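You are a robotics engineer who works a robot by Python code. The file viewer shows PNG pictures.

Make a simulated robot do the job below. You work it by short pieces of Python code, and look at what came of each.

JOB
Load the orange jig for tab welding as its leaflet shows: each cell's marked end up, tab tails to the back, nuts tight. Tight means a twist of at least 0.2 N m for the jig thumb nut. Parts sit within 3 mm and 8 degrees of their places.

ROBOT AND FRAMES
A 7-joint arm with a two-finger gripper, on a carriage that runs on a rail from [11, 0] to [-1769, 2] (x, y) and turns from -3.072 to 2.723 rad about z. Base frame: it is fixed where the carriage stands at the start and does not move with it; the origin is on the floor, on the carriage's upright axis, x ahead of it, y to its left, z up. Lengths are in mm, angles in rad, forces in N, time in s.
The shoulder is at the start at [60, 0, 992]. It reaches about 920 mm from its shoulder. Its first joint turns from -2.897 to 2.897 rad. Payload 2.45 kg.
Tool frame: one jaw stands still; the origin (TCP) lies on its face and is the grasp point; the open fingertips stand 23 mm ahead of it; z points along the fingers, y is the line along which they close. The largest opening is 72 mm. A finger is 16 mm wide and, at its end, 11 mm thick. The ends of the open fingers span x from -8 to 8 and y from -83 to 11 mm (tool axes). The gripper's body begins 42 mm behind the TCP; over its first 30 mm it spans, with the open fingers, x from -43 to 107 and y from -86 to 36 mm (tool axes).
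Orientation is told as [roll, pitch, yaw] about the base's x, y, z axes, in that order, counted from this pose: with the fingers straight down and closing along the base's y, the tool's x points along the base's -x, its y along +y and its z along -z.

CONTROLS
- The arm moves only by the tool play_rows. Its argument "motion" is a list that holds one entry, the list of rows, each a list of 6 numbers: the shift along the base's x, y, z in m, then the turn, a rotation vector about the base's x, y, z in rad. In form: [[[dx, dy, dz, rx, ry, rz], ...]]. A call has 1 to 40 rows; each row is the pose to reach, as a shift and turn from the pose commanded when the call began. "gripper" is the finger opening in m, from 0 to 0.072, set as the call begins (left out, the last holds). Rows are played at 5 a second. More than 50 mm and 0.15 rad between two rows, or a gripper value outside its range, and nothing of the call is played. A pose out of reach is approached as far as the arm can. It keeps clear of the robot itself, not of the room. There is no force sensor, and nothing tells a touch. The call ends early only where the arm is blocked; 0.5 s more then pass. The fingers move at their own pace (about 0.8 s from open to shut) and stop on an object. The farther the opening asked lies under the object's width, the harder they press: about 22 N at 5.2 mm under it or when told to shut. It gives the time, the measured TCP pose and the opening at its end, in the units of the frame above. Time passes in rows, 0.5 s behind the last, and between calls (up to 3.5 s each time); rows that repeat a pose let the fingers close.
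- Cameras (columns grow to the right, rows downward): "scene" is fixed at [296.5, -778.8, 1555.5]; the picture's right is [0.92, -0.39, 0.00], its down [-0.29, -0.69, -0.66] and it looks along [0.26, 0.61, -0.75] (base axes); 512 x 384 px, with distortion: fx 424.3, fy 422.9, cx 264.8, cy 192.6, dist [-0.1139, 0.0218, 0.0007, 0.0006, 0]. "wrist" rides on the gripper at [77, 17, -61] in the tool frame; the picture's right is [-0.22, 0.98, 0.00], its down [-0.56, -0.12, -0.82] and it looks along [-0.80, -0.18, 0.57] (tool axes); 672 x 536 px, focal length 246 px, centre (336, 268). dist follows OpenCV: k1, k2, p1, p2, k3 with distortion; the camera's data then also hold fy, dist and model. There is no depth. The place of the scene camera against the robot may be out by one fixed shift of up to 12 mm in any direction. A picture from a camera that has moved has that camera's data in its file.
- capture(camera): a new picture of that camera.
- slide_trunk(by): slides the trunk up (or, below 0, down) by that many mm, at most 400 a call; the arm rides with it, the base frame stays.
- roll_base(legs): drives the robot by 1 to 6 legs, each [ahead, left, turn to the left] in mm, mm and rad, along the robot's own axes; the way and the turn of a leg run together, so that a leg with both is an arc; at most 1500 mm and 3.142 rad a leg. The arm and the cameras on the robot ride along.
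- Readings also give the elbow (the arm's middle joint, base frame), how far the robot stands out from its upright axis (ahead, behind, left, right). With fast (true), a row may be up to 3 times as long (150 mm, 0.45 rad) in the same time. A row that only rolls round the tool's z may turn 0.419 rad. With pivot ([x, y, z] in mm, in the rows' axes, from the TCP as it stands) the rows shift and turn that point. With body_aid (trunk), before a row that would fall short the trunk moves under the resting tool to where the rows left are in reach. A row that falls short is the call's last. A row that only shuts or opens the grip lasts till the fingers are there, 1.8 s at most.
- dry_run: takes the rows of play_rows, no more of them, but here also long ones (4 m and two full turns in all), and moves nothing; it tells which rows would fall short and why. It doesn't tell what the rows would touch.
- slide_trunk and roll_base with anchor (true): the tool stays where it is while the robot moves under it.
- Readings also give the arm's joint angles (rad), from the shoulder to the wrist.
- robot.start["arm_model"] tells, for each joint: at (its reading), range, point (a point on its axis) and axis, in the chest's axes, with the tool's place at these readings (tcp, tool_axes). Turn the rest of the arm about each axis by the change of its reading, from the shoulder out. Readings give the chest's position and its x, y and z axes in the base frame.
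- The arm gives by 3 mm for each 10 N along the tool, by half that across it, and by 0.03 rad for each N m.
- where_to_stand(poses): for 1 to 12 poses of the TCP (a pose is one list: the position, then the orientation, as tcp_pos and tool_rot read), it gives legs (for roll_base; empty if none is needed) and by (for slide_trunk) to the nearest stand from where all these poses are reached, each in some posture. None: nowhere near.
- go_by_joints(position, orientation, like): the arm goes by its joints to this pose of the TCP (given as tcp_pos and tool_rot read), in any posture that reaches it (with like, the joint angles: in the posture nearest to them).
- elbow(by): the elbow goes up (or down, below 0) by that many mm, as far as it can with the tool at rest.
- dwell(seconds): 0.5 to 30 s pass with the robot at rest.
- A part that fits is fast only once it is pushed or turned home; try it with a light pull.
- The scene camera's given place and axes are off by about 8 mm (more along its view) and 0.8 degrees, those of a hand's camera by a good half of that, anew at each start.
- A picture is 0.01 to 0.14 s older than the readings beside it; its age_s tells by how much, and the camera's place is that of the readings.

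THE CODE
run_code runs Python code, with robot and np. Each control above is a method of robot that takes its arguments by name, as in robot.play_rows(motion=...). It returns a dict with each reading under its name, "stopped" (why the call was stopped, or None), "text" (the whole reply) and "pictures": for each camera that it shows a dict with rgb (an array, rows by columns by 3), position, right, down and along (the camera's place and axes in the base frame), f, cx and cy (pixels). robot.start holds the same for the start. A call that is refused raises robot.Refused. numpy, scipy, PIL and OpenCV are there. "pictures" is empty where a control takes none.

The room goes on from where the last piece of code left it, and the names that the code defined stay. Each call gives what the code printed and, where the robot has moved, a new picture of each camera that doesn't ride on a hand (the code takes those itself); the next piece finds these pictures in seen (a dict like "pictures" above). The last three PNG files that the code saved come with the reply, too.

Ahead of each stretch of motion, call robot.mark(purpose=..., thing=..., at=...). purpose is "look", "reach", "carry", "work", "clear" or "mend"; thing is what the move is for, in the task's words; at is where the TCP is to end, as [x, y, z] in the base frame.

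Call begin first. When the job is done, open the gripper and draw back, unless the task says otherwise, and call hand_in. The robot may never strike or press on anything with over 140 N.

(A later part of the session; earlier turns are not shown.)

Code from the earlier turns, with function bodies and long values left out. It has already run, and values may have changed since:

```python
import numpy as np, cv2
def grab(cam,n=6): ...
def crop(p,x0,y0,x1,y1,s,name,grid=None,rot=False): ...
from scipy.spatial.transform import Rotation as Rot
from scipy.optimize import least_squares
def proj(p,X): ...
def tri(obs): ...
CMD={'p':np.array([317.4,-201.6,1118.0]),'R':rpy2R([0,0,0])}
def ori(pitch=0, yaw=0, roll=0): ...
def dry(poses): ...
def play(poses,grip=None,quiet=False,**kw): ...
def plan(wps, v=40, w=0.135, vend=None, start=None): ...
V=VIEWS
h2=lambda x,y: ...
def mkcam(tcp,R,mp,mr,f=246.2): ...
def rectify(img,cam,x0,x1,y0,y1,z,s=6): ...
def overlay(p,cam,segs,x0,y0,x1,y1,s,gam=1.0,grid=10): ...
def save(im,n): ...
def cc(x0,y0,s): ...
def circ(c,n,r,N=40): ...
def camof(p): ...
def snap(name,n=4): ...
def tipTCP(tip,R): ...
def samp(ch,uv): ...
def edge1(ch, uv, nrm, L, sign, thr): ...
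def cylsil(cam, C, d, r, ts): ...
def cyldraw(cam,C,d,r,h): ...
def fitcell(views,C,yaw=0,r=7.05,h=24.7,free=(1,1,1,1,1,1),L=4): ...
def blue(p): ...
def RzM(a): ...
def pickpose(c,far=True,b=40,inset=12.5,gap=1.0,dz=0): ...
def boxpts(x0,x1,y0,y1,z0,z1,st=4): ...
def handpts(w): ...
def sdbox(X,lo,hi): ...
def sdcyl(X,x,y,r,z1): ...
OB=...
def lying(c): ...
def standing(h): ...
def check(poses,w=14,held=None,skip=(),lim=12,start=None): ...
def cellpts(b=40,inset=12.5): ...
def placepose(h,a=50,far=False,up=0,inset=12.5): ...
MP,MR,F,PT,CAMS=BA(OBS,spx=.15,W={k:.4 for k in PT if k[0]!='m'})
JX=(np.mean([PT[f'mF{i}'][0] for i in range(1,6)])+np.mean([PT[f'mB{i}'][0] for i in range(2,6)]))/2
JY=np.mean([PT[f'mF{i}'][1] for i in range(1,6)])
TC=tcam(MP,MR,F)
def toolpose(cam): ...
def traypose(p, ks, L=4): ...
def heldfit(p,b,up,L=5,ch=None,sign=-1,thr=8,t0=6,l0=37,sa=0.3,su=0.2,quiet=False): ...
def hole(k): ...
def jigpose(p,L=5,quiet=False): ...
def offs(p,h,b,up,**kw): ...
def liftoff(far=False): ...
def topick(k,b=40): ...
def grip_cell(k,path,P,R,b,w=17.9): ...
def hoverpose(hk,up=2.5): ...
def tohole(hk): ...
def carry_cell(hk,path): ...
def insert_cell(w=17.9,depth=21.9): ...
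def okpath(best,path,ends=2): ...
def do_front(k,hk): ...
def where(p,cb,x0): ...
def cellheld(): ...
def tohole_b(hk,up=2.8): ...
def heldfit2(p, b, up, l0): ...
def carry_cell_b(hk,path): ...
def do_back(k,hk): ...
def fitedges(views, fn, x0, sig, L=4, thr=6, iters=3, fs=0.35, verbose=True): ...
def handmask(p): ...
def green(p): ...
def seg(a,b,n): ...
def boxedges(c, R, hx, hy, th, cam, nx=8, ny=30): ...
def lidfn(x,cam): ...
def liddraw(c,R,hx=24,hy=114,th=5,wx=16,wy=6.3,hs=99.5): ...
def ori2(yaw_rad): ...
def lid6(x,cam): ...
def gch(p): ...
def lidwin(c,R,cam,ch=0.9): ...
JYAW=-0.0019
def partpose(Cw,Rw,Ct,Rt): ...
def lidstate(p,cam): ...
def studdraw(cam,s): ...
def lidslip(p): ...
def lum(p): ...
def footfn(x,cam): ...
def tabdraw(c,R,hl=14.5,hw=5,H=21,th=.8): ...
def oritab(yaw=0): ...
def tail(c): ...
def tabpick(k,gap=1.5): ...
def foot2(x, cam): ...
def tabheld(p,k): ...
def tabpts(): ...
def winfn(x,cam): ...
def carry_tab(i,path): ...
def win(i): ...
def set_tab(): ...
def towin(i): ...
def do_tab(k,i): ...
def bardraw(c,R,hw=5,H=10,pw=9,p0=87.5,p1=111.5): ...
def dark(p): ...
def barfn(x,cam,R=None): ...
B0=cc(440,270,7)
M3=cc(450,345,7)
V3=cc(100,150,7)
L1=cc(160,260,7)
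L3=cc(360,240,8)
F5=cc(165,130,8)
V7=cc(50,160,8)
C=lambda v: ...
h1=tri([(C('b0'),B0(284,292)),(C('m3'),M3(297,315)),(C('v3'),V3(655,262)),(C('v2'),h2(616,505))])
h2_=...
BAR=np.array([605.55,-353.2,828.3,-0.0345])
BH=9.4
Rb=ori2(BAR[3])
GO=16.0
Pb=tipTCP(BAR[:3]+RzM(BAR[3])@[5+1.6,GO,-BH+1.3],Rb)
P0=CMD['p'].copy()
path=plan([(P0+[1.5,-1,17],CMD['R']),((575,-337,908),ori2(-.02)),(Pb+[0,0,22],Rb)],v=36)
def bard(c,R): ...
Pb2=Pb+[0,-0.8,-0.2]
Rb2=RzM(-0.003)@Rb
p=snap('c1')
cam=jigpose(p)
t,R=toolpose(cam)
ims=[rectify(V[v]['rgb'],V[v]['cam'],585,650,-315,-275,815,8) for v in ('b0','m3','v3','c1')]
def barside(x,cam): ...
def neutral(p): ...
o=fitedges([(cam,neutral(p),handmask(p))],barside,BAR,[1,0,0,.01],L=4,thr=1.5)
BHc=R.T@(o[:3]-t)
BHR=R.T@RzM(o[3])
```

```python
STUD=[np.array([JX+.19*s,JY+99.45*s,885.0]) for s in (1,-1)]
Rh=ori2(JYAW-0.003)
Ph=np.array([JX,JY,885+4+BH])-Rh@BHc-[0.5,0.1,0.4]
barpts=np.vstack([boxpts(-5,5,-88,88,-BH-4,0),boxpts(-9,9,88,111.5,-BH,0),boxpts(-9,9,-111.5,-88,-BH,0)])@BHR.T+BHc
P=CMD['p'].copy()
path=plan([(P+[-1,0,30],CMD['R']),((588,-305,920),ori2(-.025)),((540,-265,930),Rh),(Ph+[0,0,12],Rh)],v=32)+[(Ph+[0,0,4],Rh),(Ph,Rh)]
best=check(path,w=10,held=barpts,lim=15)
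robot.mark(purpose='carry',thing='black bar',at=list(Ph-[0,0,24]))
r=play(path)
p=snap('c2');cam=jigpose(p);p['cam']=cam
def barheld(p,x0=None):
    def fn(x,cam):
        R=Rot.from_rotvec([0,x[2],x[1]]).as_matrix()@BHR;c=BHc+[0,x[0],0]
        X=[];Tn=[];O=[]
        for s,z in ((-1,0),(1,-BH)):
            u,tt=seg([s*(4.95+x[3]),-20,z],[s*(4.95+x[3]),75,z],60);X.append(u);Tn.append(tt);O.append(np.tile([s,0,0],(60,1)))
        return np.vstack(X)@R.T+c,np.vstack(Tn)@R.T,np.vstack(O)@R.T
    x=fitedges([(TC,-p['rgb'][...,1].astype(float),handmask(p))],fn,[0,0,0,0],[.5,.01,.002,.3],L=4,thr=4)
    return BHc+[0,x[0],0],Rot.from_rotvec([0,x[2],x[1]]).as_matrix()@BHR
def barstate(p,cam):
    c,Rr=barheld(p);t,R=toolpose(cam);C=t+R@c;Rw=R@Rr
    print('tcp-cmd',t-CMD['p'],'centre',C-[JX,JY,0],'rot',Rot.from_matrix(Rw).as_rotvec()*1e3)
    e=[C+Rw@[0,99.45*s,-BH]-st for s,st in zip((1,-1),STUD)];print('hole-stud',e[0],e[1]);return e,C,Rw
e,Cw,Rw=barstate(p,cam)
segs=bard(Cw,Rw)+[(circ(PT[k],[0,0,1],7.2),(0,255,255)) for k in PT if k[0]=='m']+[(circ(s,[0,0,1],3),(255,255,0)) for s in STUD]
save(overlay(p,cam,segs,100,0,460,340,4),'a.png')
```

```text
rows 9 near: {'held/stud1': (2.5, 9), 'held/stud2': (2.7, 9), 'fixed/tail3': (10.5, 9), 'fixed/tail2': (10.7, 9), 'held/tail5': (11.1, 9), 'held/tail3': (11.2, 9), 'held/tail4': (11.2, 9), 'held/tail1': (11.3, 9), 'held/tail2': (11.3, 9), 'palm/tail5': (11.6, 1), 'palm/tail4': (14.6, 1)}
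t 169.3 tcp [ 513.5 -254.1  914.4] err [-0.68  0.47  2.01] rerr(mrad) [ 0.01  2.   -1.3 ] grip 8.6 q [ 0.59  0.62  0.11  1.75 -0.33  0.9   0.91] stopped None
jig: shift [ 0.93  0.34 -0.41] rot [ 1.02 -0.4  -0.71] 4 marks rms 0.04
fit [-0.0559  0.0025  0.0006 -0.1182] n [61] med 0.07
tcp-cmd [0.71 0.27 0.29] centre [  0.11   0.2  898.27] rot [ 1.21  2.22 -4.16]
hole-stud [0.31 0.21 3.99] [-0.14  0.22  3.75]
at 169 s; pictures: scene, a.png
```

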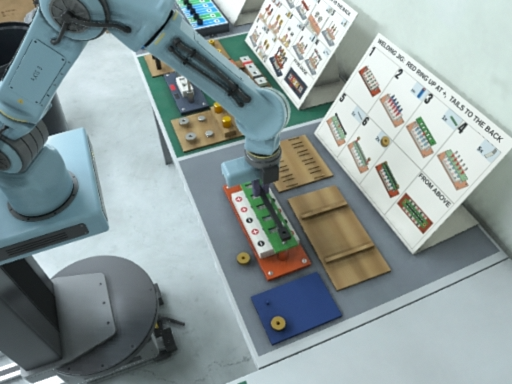

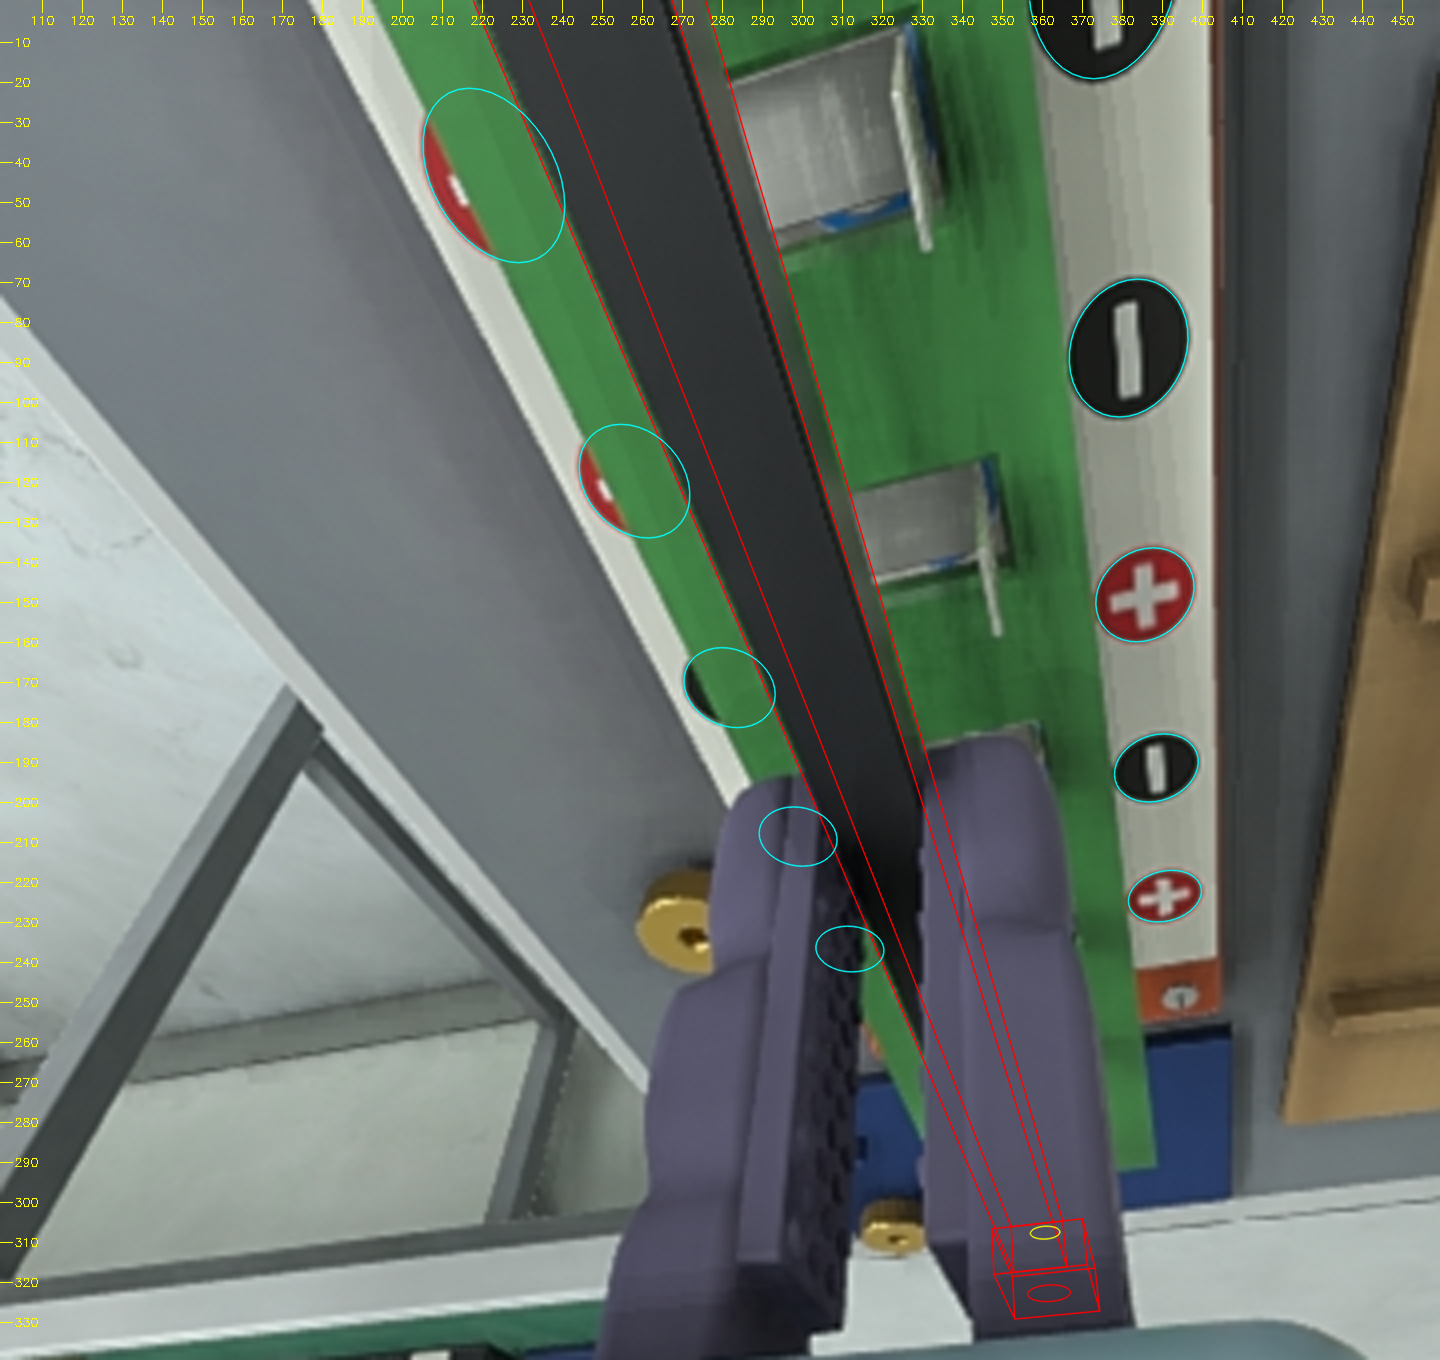

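```python
BHc,BHR=barheld(p)
Rh2=RzM(0.0008)@CMD['R'];P2=CMD['p']+[-0.15,-0.15,0]
r=play([(P2-[0,0,z],Rh2) for z in (2,4,6.5,9)])
p=snap('c3');cam=jigpose(p);e,Cw,Rw=barstate(p,cam)
def barfree(p):
    def fn(x,cam):
        R=Rot.from_rotvec([0,x[2],x[1]]).as_matrix()@BHR;c=BHc+[0,x[0],0]
        X=[];Tn=[];O=[]
        for s,z in ((-1,0),(1,-BH)):
            u,tt=seg([s*4.83,-20,z],[s*4.83,75,z],60);X.append(u);Tn.append(tt);O.append(np.tile([s,0,0],(60,1)))
        return np.vstack(X)@R.T+c,np.vstack(Tn)@R.T,np.vstack(O)@R.T
    return fitedges([(TC,-p['rgb'][...,1].astype(float),handmask(p))],fn,[0,0,0],[.5,.02,.05],L=6,thr=4)
barfree(V['c2']);barfree(p)
save(overlay(p,TC,bard(BHc,BHR),180,0,420,340,3),'a.png')
S=grab('scene',4);crop(S,225,170,320,270,9,'b.png')
```

```text
fit [-0.0559  0.0025  0.0006 -0.1182] n [61] med 0.07
t 170.4 tcp [ 513.7 -254.9  905.1] err [-0.33 -0.18  1.71] rerr(mrad) [ 1.  -1.  -1.1] grip 8.6 q [ 0.59  0.64  0.11  1.76 -0.33  0.88  0.92] stopped None
jig: shift [0.68 0.4  0.19] rot [ 0.41 -0.42 -1.39] 4 marks rms 0.04
fit [ 0.0659 -0.0007  0.0002 -0.1208] n [49] med 0.09
tcp-cmd [0.95 0.38 0.78] centre [  0.28   0.15 889.76] rot [ 0.75  1.03 -3.35]
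hole-stud [ 0.42  0.16 -4.56] [ 0.13  0.16 -4.71]
fit [-0.0069  0.0006  0.0019] n [61] med 0.07
fit [ 0.0664 -0.0006  0.0007] n [49] med 0.09
at 170 s; pictures: scene, a.png, b.png
```

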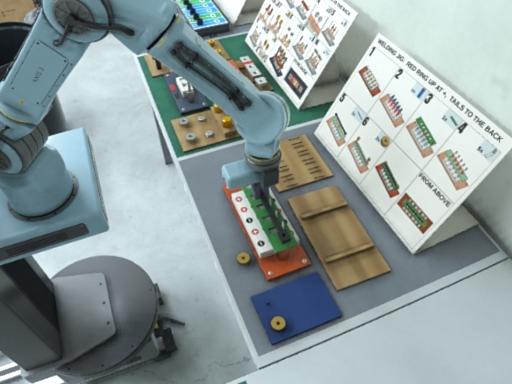

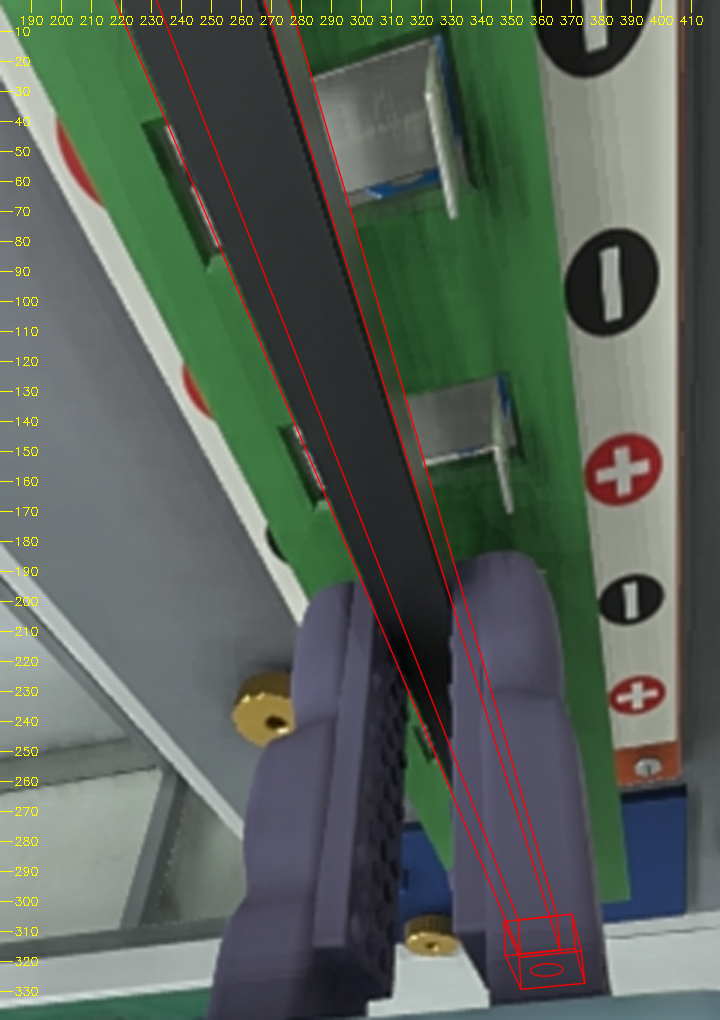

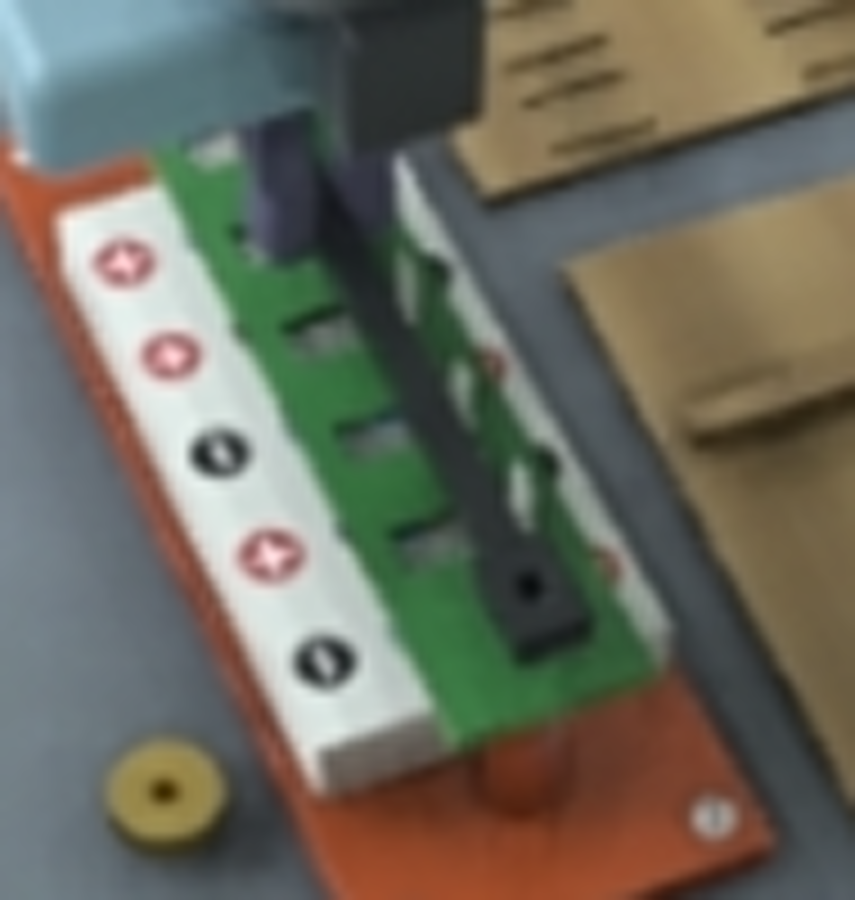

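```python
P3=CMD['p']+[-0.25,-0.1,0];R3=CMD['R']
r=play([(P3-[0,0,z],R3) for z in (3,8,12.5,15.3)])
p=snap('c4');cam=jigpose(p);e,Cw,Rw=barstate(p,cam);x=barfree(p)
a=overlay(p,TC,bard(BHc,BHR),130,0,420,340,3)
if abs(x[2])<0.012 and Cw[2]<875.6:
    robot.mark(purpose='clear',thing='black bar',at=list(CMD['p']+[1,0,30]))
    r=play([(CMD['p']+[1.3,0,0],R3)],grip=16)
    p=snap('c5');cam=jigpose(p);p['cam']=cam
    a=np.hstack([a,overlay(p,cam,bard(np.array([JX,JY,865.05+BH]),RzM(JYAW)),130,0,420,340,3)])
save(a,'a.png')
```

```text
t 171.4 tcp [ 513.5 -254.6  890.3] err [-0.28  0.22  2.21] rerr(mrad) [ 1.  -1.  -1.1] grip 8.6 q [ 0.59  0.66  0.11  1.77 -0.32  0.84  0.93] stopped None
jig: shift [0.47 0.03 0.48] rot [ 0.22 -0.34 -0.88] 4 marks rms 0.04
fit [ 0.0739 -0.0005  0.0001 -0.1002] n [33] med 0.12
tcp-cmd [ 0.52 -0.02  1.12] centre [ -0.37  -0.36 874.8 ] rot [ 0.9   0.91 -2.58]
hole-stud [ -0.31  -0.35 -19.51] [ -0.44  -0.35 -19.69]
fit [-0.0544 -0.0845 -0.2564] n [56] med 0.28
at 171 s; pictures: scene, a.png
```

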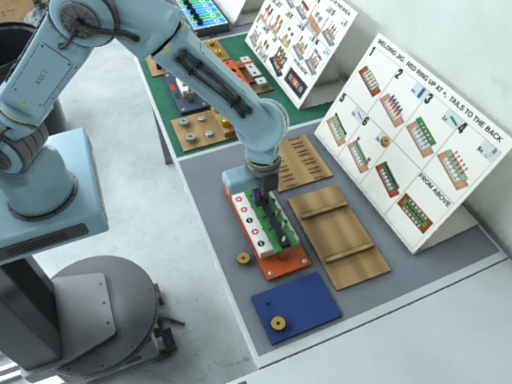

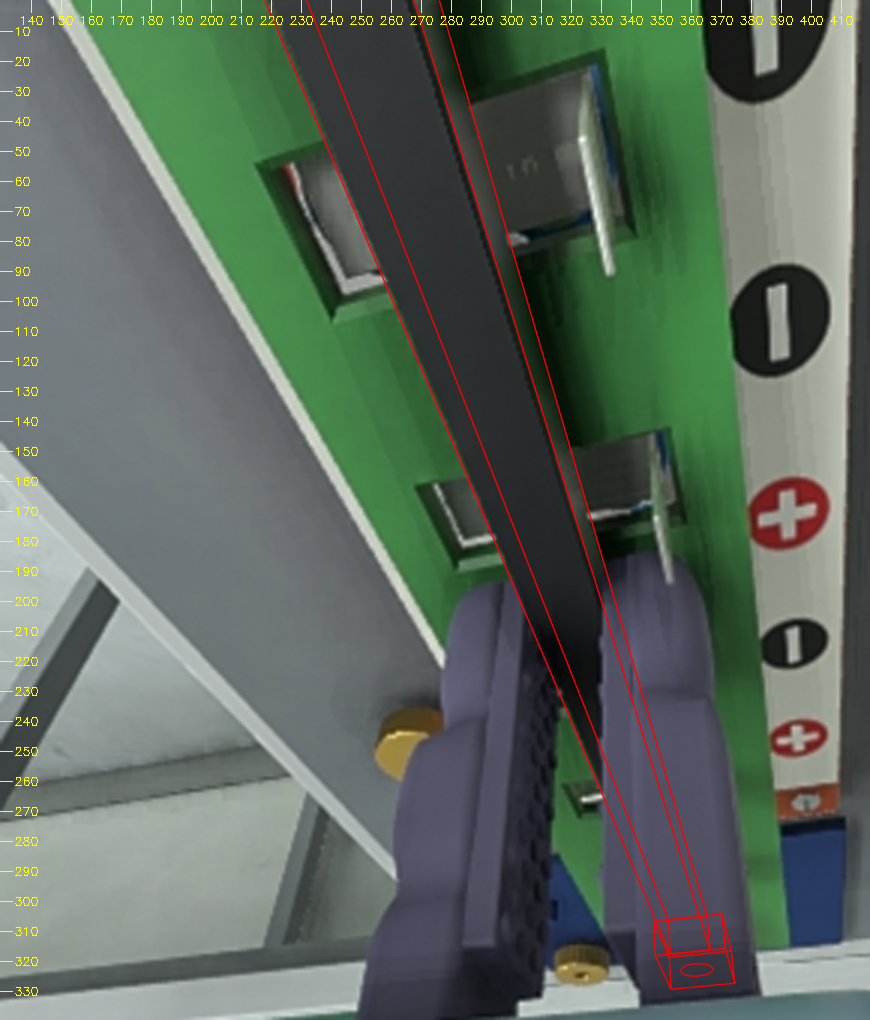

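```python
robot.mark(purpose='clear',thing='black bar',at=list(CMD['p']+[1,0,30]))
r=play([(CMD['p']+[1.3,0,0],R3)],grip=16)
p=snap('c5');cam=jigpose(p);p['cam']=cam
save(overlay(p,cam,bard(np.array([JX,JY,865.3+BH]),RzM(JYAW)),130,0,420,340,3),'a.png')
OB['bar']=lambda X:np.minimum(sdbox(X,(JX-5,JY-111,865),(JX+5,JY+111,875)),np.minimum(sdbox(X,(JX-9,JY+87,865),(JX+9,JY+111.5,875)),sdbox(X,(JX-9,JY-111.5,865),(JX+9,JY-87,875))))
def gold(p):
    a=p['rgb'].astype(float);return .5*a[...,0]+.5*a[...,1]-.6*a[...,2]
def ringfn(x,cam):
    th=np.linspace(0,2*np.pi,48,endpoint=False);D=np.c_[np.cos(th),np.sin(th),0*th]
    return x[:3]+x[3]*D,np.c_[-D[:,1],D[:,0],0*th],D
for v in ('at1','gt1','at4','gt4','at5','gt5','at2'): V[v]['cam']=camof(V[v])
vsA=['v0','v1','v2','ht3','ht4'];vsB=['v0','v1','at1','at4','at5','gt4','gt5']
NA=fitedges([(V[v]['cam'],gold(V[v]),handmask(V[v])) for v in vsA],ringfn,[435.2,-341.3,812.5,13],[2,2,2,1],L=3,thr=5)
NB=fitedges([(V[v]['cam'],gold(V[v]),handmask(V[v])) for v in vsB],ringfn,[441.5,-499.3,818,13],[2,2,2,1],L=3,thr=5)
def nutdraw(cam,N,H=12): return cyldraw(cam,np.array(N[:3])-[0,0,H/2],[0,0,1],N[3],H/2)+[circ(N[:3],[0,0,1],3.3)]
def nutcrop(v,N,s=7,hw=30,H=12):
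    cam=V[v]['cam'];u=proj(cam,np.array(N[:3])-[0,0,5])[0];x0=int(np.clip(u[0]-hw,0,672-2*hw));y0=int(np.clip(u[1]-hw,0,536-2*hw))
    return overlay(V[v],cam,nutdraw(cam,N,H),x0,y0,x0+2*hw,y0+2*hw,s,grid=0,gam=.7)
save(np.vstack([np.hstack([nutcrop(v,NA,6,40) for v in ('v2','ht3','ht4')]),np.hstack([nutcrop(v,NB,6,40) for v in ('gt4','gt5','hB5')])]),'b.png')
```

```text
t 172.3 tcp [ 515.3 -254.3  888.1] err [0.22 0.52 0.01] rerr(mrad) [ 1.  -1.  -1.1] grip 16.0 q [ 0.58  0.66  0.11  1.76 -0.32  0.84  0.93] stopped None
jig: shift [0.44 0.16 0.06] rot [ 0.47 -0.22 -0.25] 4 marks rms 0.04
fit [ 435.638  -340.8275  813.284    12.8561] n [48, 48, 48, 46, 48] med 0.14
fit [ 441.8727 -498.9303  819.6112   12.8654] n [48, 48, 48, 18, 48, 35, 48] med 0.43
at 172 s; pictures: scene, a.png, b.png
```

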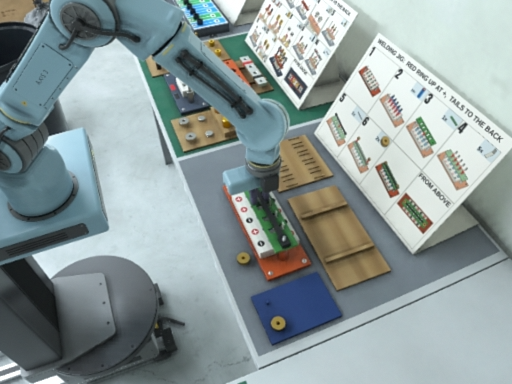

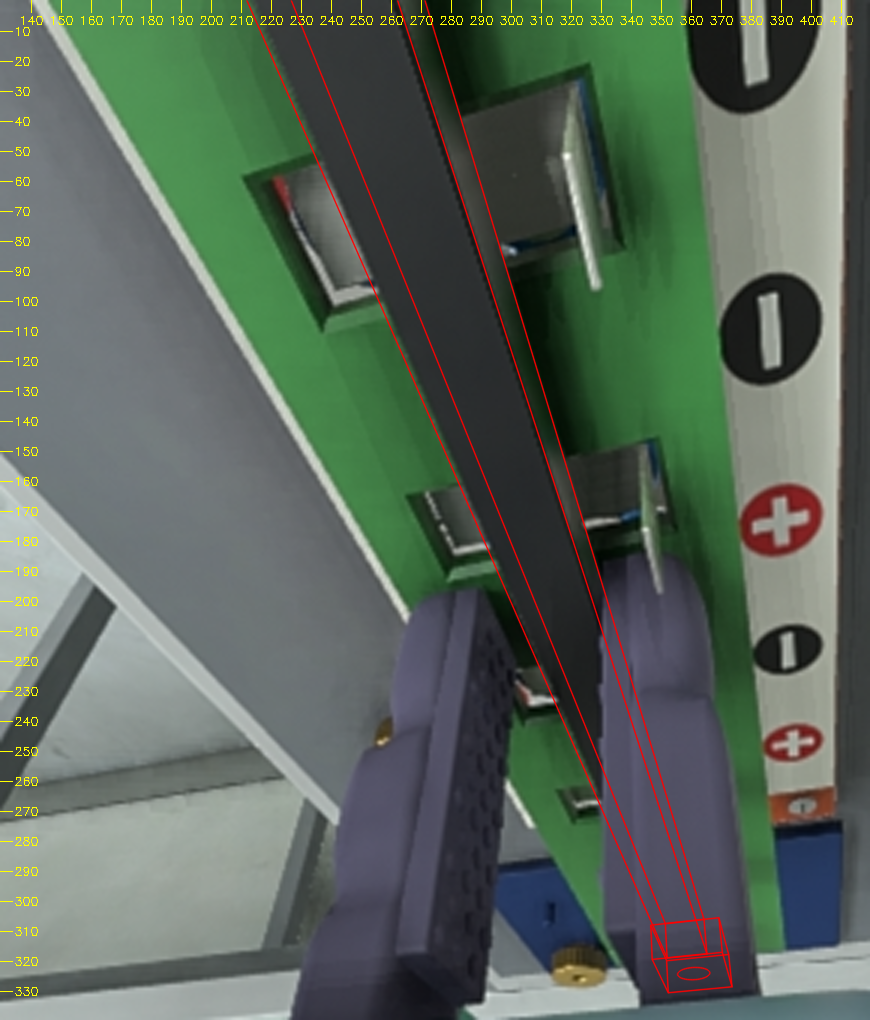

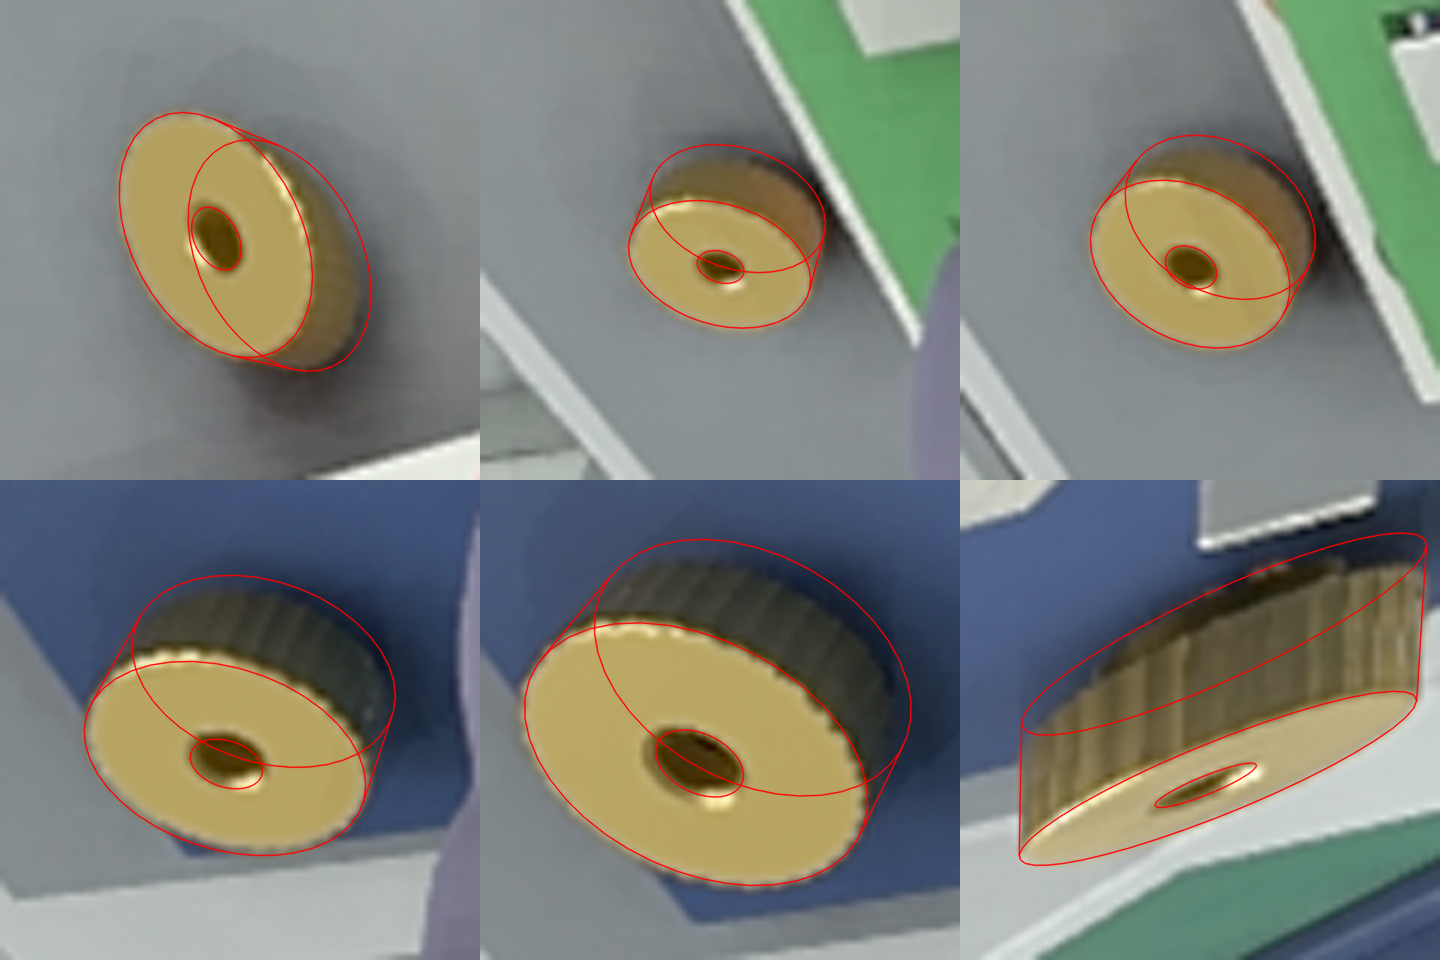

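```python
NR=12.9;NH=13.7
def oriz(yaw): return ori(0,yaw)
OB['nutA']=lambda X:sdcyl(X,NA[0],NA[1],13,813.4);OB['nutB']=lambda X:sdcyl(X,NB[0],NB[1],13,819.6)
def nutpick(N,yaw,gap=1.6):
    R=oriz(yaw);return tipTCP(np.array(N[:3])+R[:,1]*(NR+gap)-[0,0,8.6],R),R
Pn,Rn=nutpick(NA,0);P0=CMD['p'].copy()
path0=[(P0+[0.3,0,6],CMD['R']),(P0+[0.3,0,20],CMD['R'])]
path=plan([((485,-280,920),oriz(-62)),((445,-318,900),oriz(-20)),(Pn+[0,0,18],Rn)],start=path0[-1],v=36,w=.14)
check(path0,w=16,lim=6);best=check(path+[(Pn,Rn)],w=32,start=path0[-1],lim=14)
r=play(path0,quiet=True)
robot.mark(purpose='reach',thing='thumb nut',at=list(Pn))
r=play(path,grip=32)
p=snap('n0');cam=jigpose(p);p['cam']=cam;print('tcp-cmd',toolpose(cam)[0]-CMD['p'])
o=fitedges([(cam,gold(p),handmask(p))],ringfn,NA,[2,2,0,0],L=5,thr=5)
save(overlay(p,cam,nutdraw(cam,o,NH),150,80,480,340,4),'a.png')
```

```text
rows 2 near: {'fixed/bar': (-0.0, 1), 'fixed/lid': (2.1, 1), 'moving/lid': (2.1, 1), 'fixed/tail3': (2.3, 1), 'fixed/tail2': (3.7, 1), 'moving/bar': (5.8, 1)}
rows 14 near: {'fixed/nutA': (1.6, 14), 'moving/nutA': (4.6, 14), 'fixed/table': (4.7, 14), 'moving/table': (4.7, 14), 'fixed/tail3': (7.0, 1), 'fixed/tail2': (8.3, 1), 'fixed/bar': (11.1, 1)}
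t 176.1 tcp [ 435.  -327.6  846.5] err [-0.64 -1.27  0.82] rerr(mrad) [ 4.   -3.    0.01] grip 31.9 q [ 1.04  0.74  0.45  1.87 -0.7   0.74 -0.47] stopped None
jig: shift [0.25 0.8  0.16] rot [-0.01 -0.09  0.01] 4 marks rms 0.02
tcp-cmd [-0.09  0.49  0.46]
fit [ 435.4091 -341.      813.284    12.8561] n [40] med 0.18
at 176 s; pictures: scene, a.png
```

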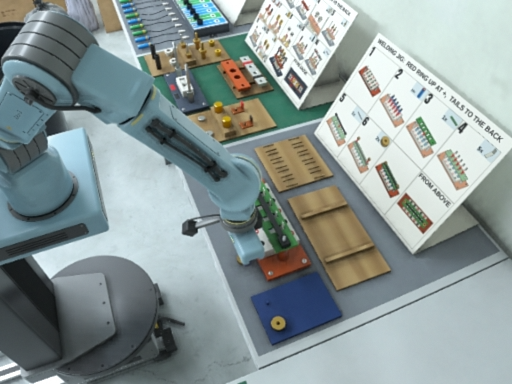

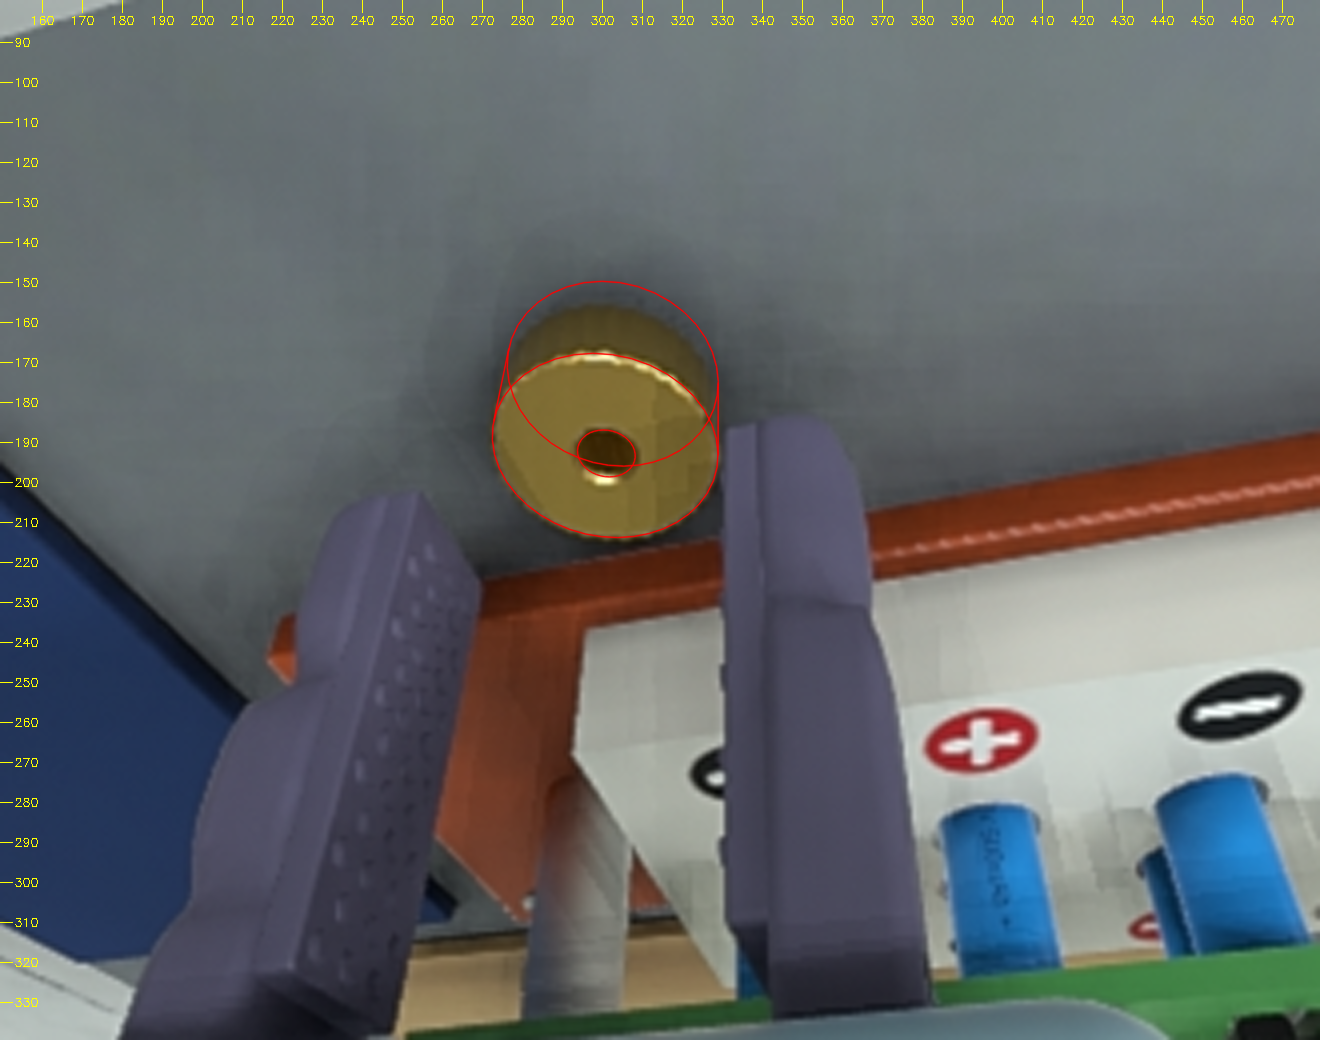

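```python
Pn2=Pn+[-0.15,-0.6,0]
r=play([(Pn2+[0,0,9],Rn),(Pn2+[0,0,2.5],Rn),(Pn2,Rn)],quiet=True)
r=play([(Pn2+[0,-1.5,0],Rn)],grip=0)
p=snap('n1');cam=jigpose(p);p['cam']=cam;t,R=toolpose(cam);print('tcp-cmd',t-CMD['p'])
o=fitedges([(cam,gold(p),handmask(p))],ringfn,NA,[2,2,0,0],L=5,thr=5)
NC=R.T@(o[:3]-t);print('nut top in hand',NC)
save(overlay(p,cam,nutdraw(cam,o,NH),230,150,400,280,7),'a.png')
OB.pop('nutA')
def nutpts(): return np.vstack([circ(NC+[0,0,z],[0,0,1],r_,24) for z,r_ in ((0,13),(9.5,13),(NH,7))])
def overstud(si,yaw,ztop):
    R=oriz(yaw);return np.r_[STUD[si][:2],ztop]-R@NC,R
Ph,Rh=overstud(0,120,885+3.5+NH);P=CMD['p'].copy()
path=plan([(P+[-3,2,35],oriz(6)),((440,-285,925),oriz(45)),((490,-200,938),oriz(100)),(Ph+[0,0,12],Rh)],v=38,w=.14)+[(Ph+[0,0,4],Rh),(Ph,Rh)]
best=check(path,w=26,held=nutpts(),lim=15);r=dry(path)
```

```text
t 177.7 tcp [ 435.3 -328.3  828.6] err [-0.19  0.13  0.92] rerr(mrad) [ 4.   -3.   -1.99] grip 24.4 q [ 1.02  0.78  0.42  1.87 -0.71  0.7  -0.45] stopped None
jig: shift [0.58 0.43 0.02] rot [-0.34  0.01 -0.21] 4 marks rms 0.02
tcp-cmd [0.64 0.54 0.33]
fit [ 435.4976 -340.183   813.284    12.8561] n [22] med 0.17
nut top in hand [  0.63 -12.33  14.7 ]
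rows 19 near: {'held/stud1': (4.2, 19), 'held/table': (6.6, 1), 'fixed/stud1': (11.8, 19), 'fixed/table': (12.0, 1), 'moving/table': (12.0, 1), 'moving/stud1': (13.4, 19), 'held/bar': (13.5, 19), 'held/base': (14.7, 1)}
every row is in reach
at 178 s; pictures: scene, a.png
```

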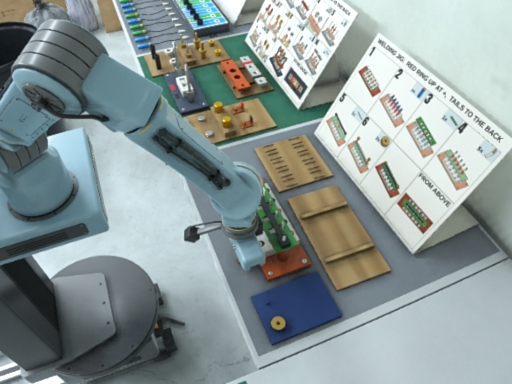

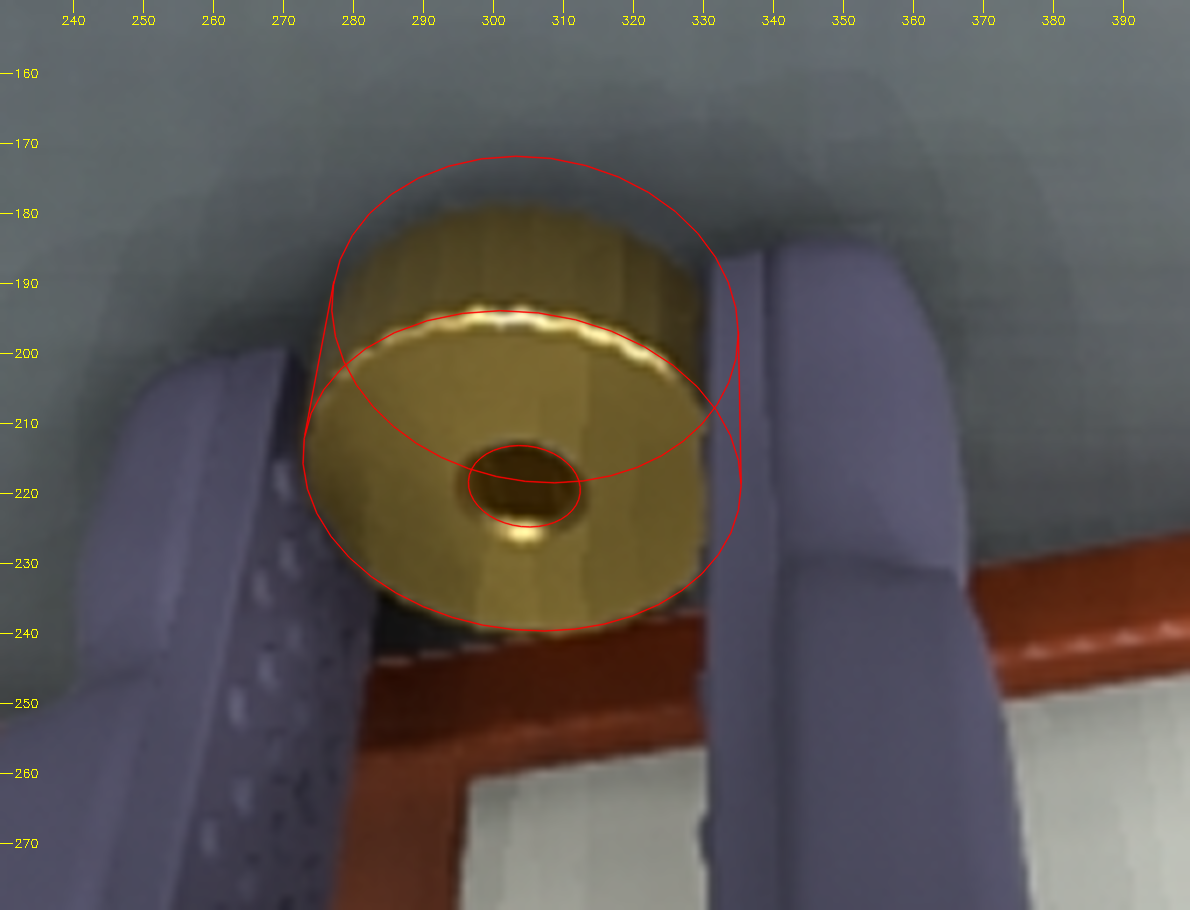

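```python
NC=np.array([0.55,-12.4,14.7])
Ph,Rh=overstud(0,120,885+3.5+NH);Ph=Ph-[0.5,0.2,0.5]
path=plan([(P+[-3,2,35],oriz(6)),((440,-285,925),oriz(45)),((490,-200,938),oriz(100)),(Ph+[0,0,12],Rh)],v=38,w=.14)+[(Ph+[0,0,4],Rh),(Ph,Rh)]
robot.mark(purpose='carry',thing='thumb nut',at=list(Ph-[0,0,4]))
r=play(path);print(r['text'])
def nutstate(name,si,draw=True):
    p=snap(name);cam=jigpose(p);p['cam']=cam;t,R=toolpose(cam)
    o=fitedges([(TC,gold(p),handmask(p))],ringfn,np.r_[NC,12.86],[1,1,0,0],L=4,thr=5,verbose=False)
    C=t+R@NC;e=C+R[:,2]*NH-STUD[si]
    print('nut top z %.2f'%C[2],'bottom-stud',e,'in-hand shift',o[:2]-NC[:2],'tilt',R[:2,2]*1e3,'tcp-cmd',t-CMD['p'])
    segs=nutdraw(cam,np.r_[C,12.86],NH)+[(circ(PT[k],[0,0,1],7.2),(0,255,255)) for k in PT if k[0]=='m']+[(s,(255,255,0)) for s in cyldraw(cam,STUD[si]-[0,0,5],[0,0,1],3,5)+bard(np.array([JX,JY,874.7]),RzM(JYAW))]
    if draw: save(overlay(p,cam,segs,140,0,480,300,4),'a.png')
    return e
e=nutstate('n2',0)
```

```text
t 181.8 tcp [ 498.1 -177.   915.9] err [-0.75 -0.05 -0.5 ] rerr(mrad) [1.73 1.   0.6 ] grip 24.4 q [ 1.04  0.73  0.94  1.92 -1.04  1.04 -2.08] stopped None
t: 181.8
tcp_pos: [498.1, -177.0, 915.9]
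tool_rot: [0.0, -0.002, 2.095]
grip_width: 24.4
joint angles: [1.037, 0.728, 0.941, 1.923, -1.04, 1.045, -2.077]
elbow: [232.8, -229.7, 1278.7]
joints allow a turn about the tool's z of: [6.283, -1.047]
trunk travel left (down, up): [-475.0, 115.0]
robot x, y, heading: [1.5, -1.8, 0.0]
stands out: [577.0, 1979.0, 218.0, 309.0]
chest position: [-0.3, 0.2, 992.2]
chest axes: [[1.0, 0.0, -0.0001], [0.0, 1.0, 0.0001], [0.0001, -0.0001, 1.0]]
few marks []
nut top z 901.39 bottom-stud [-0.5  -0.36  2.69] in-hand shift [-0.04 -0.28] tilt [-0.32  0.88] tcp-cmd [ 0.01 -0.18 -0.31]
at 182 s; pictures: scene, a.png
```

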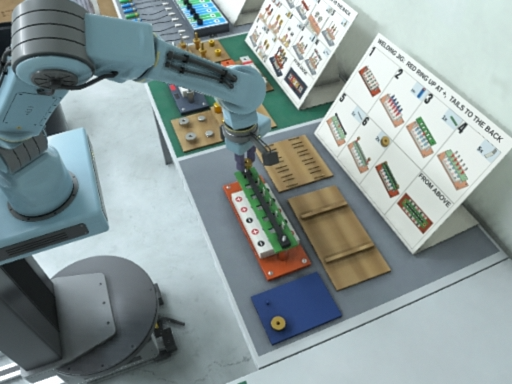

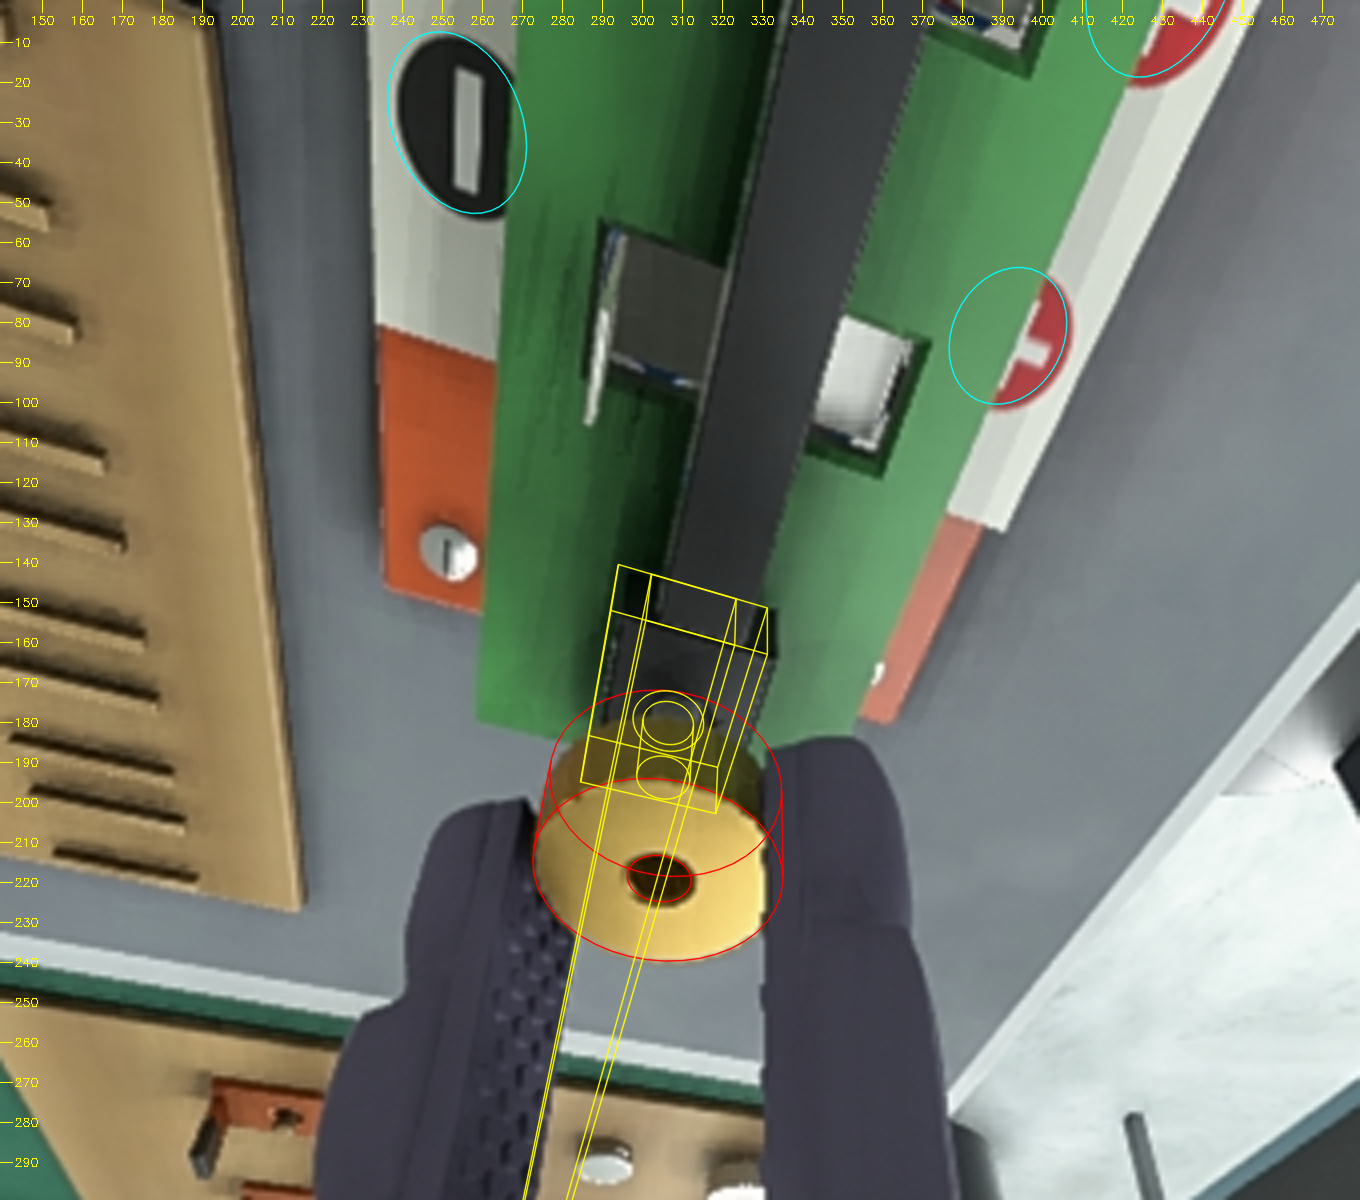

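```python
def hits(o,X,lo,hi):
    d=X-o;d=np.where(np.abs(d)<1e-9,1e-9,d);t0=(np.array(lo)-o)/d;t1=(np.array(hi)-o)/d
    a=np.minimum(t0,t1).max(1);b=np.maximum(t0,t1).min(1);return (a<b)&(a<0.995)&(b>0)
LC=np.array([510.2,-270.15,865.05]);LY=-0.001
def jigpose2(p,nut=True,L=5,quiet=False,extra=()):
    def mk(x): return mkcam(p['tcp']+x[:3],Rot.from_rotvec(x[3:6]).as_matrix()@p['R'],MP,MR,F)
    x=np.zeros(8);m=handmask(p)
    if nut:
        m2=np.zeros_like(m);cv2.fillConvexPoly(m2,cv2.convexHull(proj(TC,np.vstack([circ(NC+[0,0,z],[0,0,1],15) for z in (-2,12)])).round().astype(np.int32)),1);m=m|m2
    G=-p['rgb'][...,1].astype(float);GR=green(p);cam=mk(x);o=cam['position']
    Xm=np.vstack([ringfn(np.r_[PT[k],7.2],None)[0] for k in PT if k[0]=='m']);Tm=np.tile(ringfn(np.zeros(4),None)[1],(10,1));Om=np.tile(ringfn(np.zeros(4),None)[2],(10,1))
    vis=~(hits(o,Xm,(JX-25.5,JY-115,859),(JX+25.5,JY+115,866))|hits(o,Xm,(JX-17,JY-73,831),(JX+17,JY+73,880))|hits(o,Xm,(JX-14,JY-113,865),(JX+14,JY+113,890)))
    sets=[(Xm[vis],Tm[vis],Om[vis],G,10,6)]
    X,Tn,O=boxedges(LC,RzM(LY),23.96,113.7,4.8,cam,nx=24,ny=90)
    vis=~(hits(o,X,(JX-10,JY-113,865.2),(JX+10,JY+113,876))|hits(o,X,(JX+13,JY-71,865.2),(JX+16,JY+71,880)))
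    for lo,hi in extra: vis&=~hits(o,X,lo,hi)
    sets.append((X[vis],Tn[vis],O[vis],GR,5,7))
    for it in range(3):
        cam=mk(x);E=[]
        for X,Tn,O,ch,thr,bi in sets:
            if len(X)==0: continue
            u=proj(cam,X);tg=proj(cam,X+Tn*.5)-u;n=np.c_[tg[:,1],-tg[:,0]];n/=np.linalg.norm(n,axis=1)[:,None];n*=np.sign(np.sum(n*(proj(cam,X+O*.5)-u),1))[:,None]
            off,ok=edge1(ch,u,n,L if it==0 else 2,-1,thr);ok&=((X-cam['position'])@cam['along']>10)&(samp(m.astype(float),u)<.1)
            E.append((X[ok],(u+off[:,None]*n)[ok],n[ok],bi))
        s=least_squares(lambda y:np.concatenate([(np.sum((proj(mk(y),X)-e)*n,1)+y[bi])*(1 if bi==6 else .7) for X,e,n,bi in E]+[y[:3]*.5,y[3:6]*350,y[6:]*3]),x,loss='cauchy',f_scale=.4,x_scale=[1,1,1,.01,.01,.01,1,1]);x=s.x
    if not quiet: print('jig2: shift',x[:3],'rot',x[3:6]*1e3,'bias',x[6:],'n',[len(e[0]) for e in E],'med %.2f'%np.median(np.abs(s.fun)))
    return mk(x)
for v in ('c2','ht2'): c=jigpose2(V[v],nut=False);print(toolpose(c)[0]-toolpose(V[v]['cam'])[0])
def nutstate(name,si,draw='a.png',p=None):
    p=p or snap(name);cam=jigpose2(p);p['cam']=cam;t,R=toolpose(cam)
    o=fitedges([(TC,gold(p),handmask(p))],ringfn,np.r_[NC,12.86],[1,1,0,0],L=4,thr=5,verbose=False)
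    C=t+R@NC;e=C+R[:,2]*NH-STUD[si]
    print('nut top z %.2f'%C[2],'bottom-stud',e,'in-hand shift',o[:2]-NC[:2],'tilt',R[:2,2]*1e3,'tcp-cmd',t-p['cmd'][0])
    segs=nutdraw(cam,np.r_[C,12.86],NH)+[(circ(PT[k],[0,0,1],7.2),(0,255,255)) for k in PT if k[0]=='m']+[(s,(255,255,0)) for s in cyldraw(cam,STUD[si]-[0,0,5],[0,0,1],3,5)+bard(np.array([JX,JY,874.7]),RzM(JYAW))[6:]+liddraw(LC,RzM(LY),23.96,113.7,4.8)[:2]]
    if draw: save(overlay(p,cam,segs,140,0,480,300,4),draw)
    return e
e=nutstate('n2',0,p=V['n2'])
```

```text
jig2: shift [0.03 0.31 0.02] rot [  5.81 -10.63   0.26] bias [ 0.16 -0.17] n [175, 72] med 0.12
[-0.9  -0.03  0.43]
jig2: shift [0.33 0.49 0.09] rot [-0.87 -7.54  0.73] bias [ 0.24 -0.79] n [155, 58] med 0.09
[-0.41  0.03 -0.28]
jig2: shift [-0.13 -0.43  0.84] rot [ -0.01 -11.49  -0.29] bias [0.59 0.  ] n [55, 58] med 0.08
nut top z 902.36 bottom-stud [-0.29 -0.8   3.66] in-hand shift [-0.04 -0.28] tilt [11.18  0.87] tcp-cmd [-0.12 -0.62  0.53]
at 182 s; pictures: a.png
```

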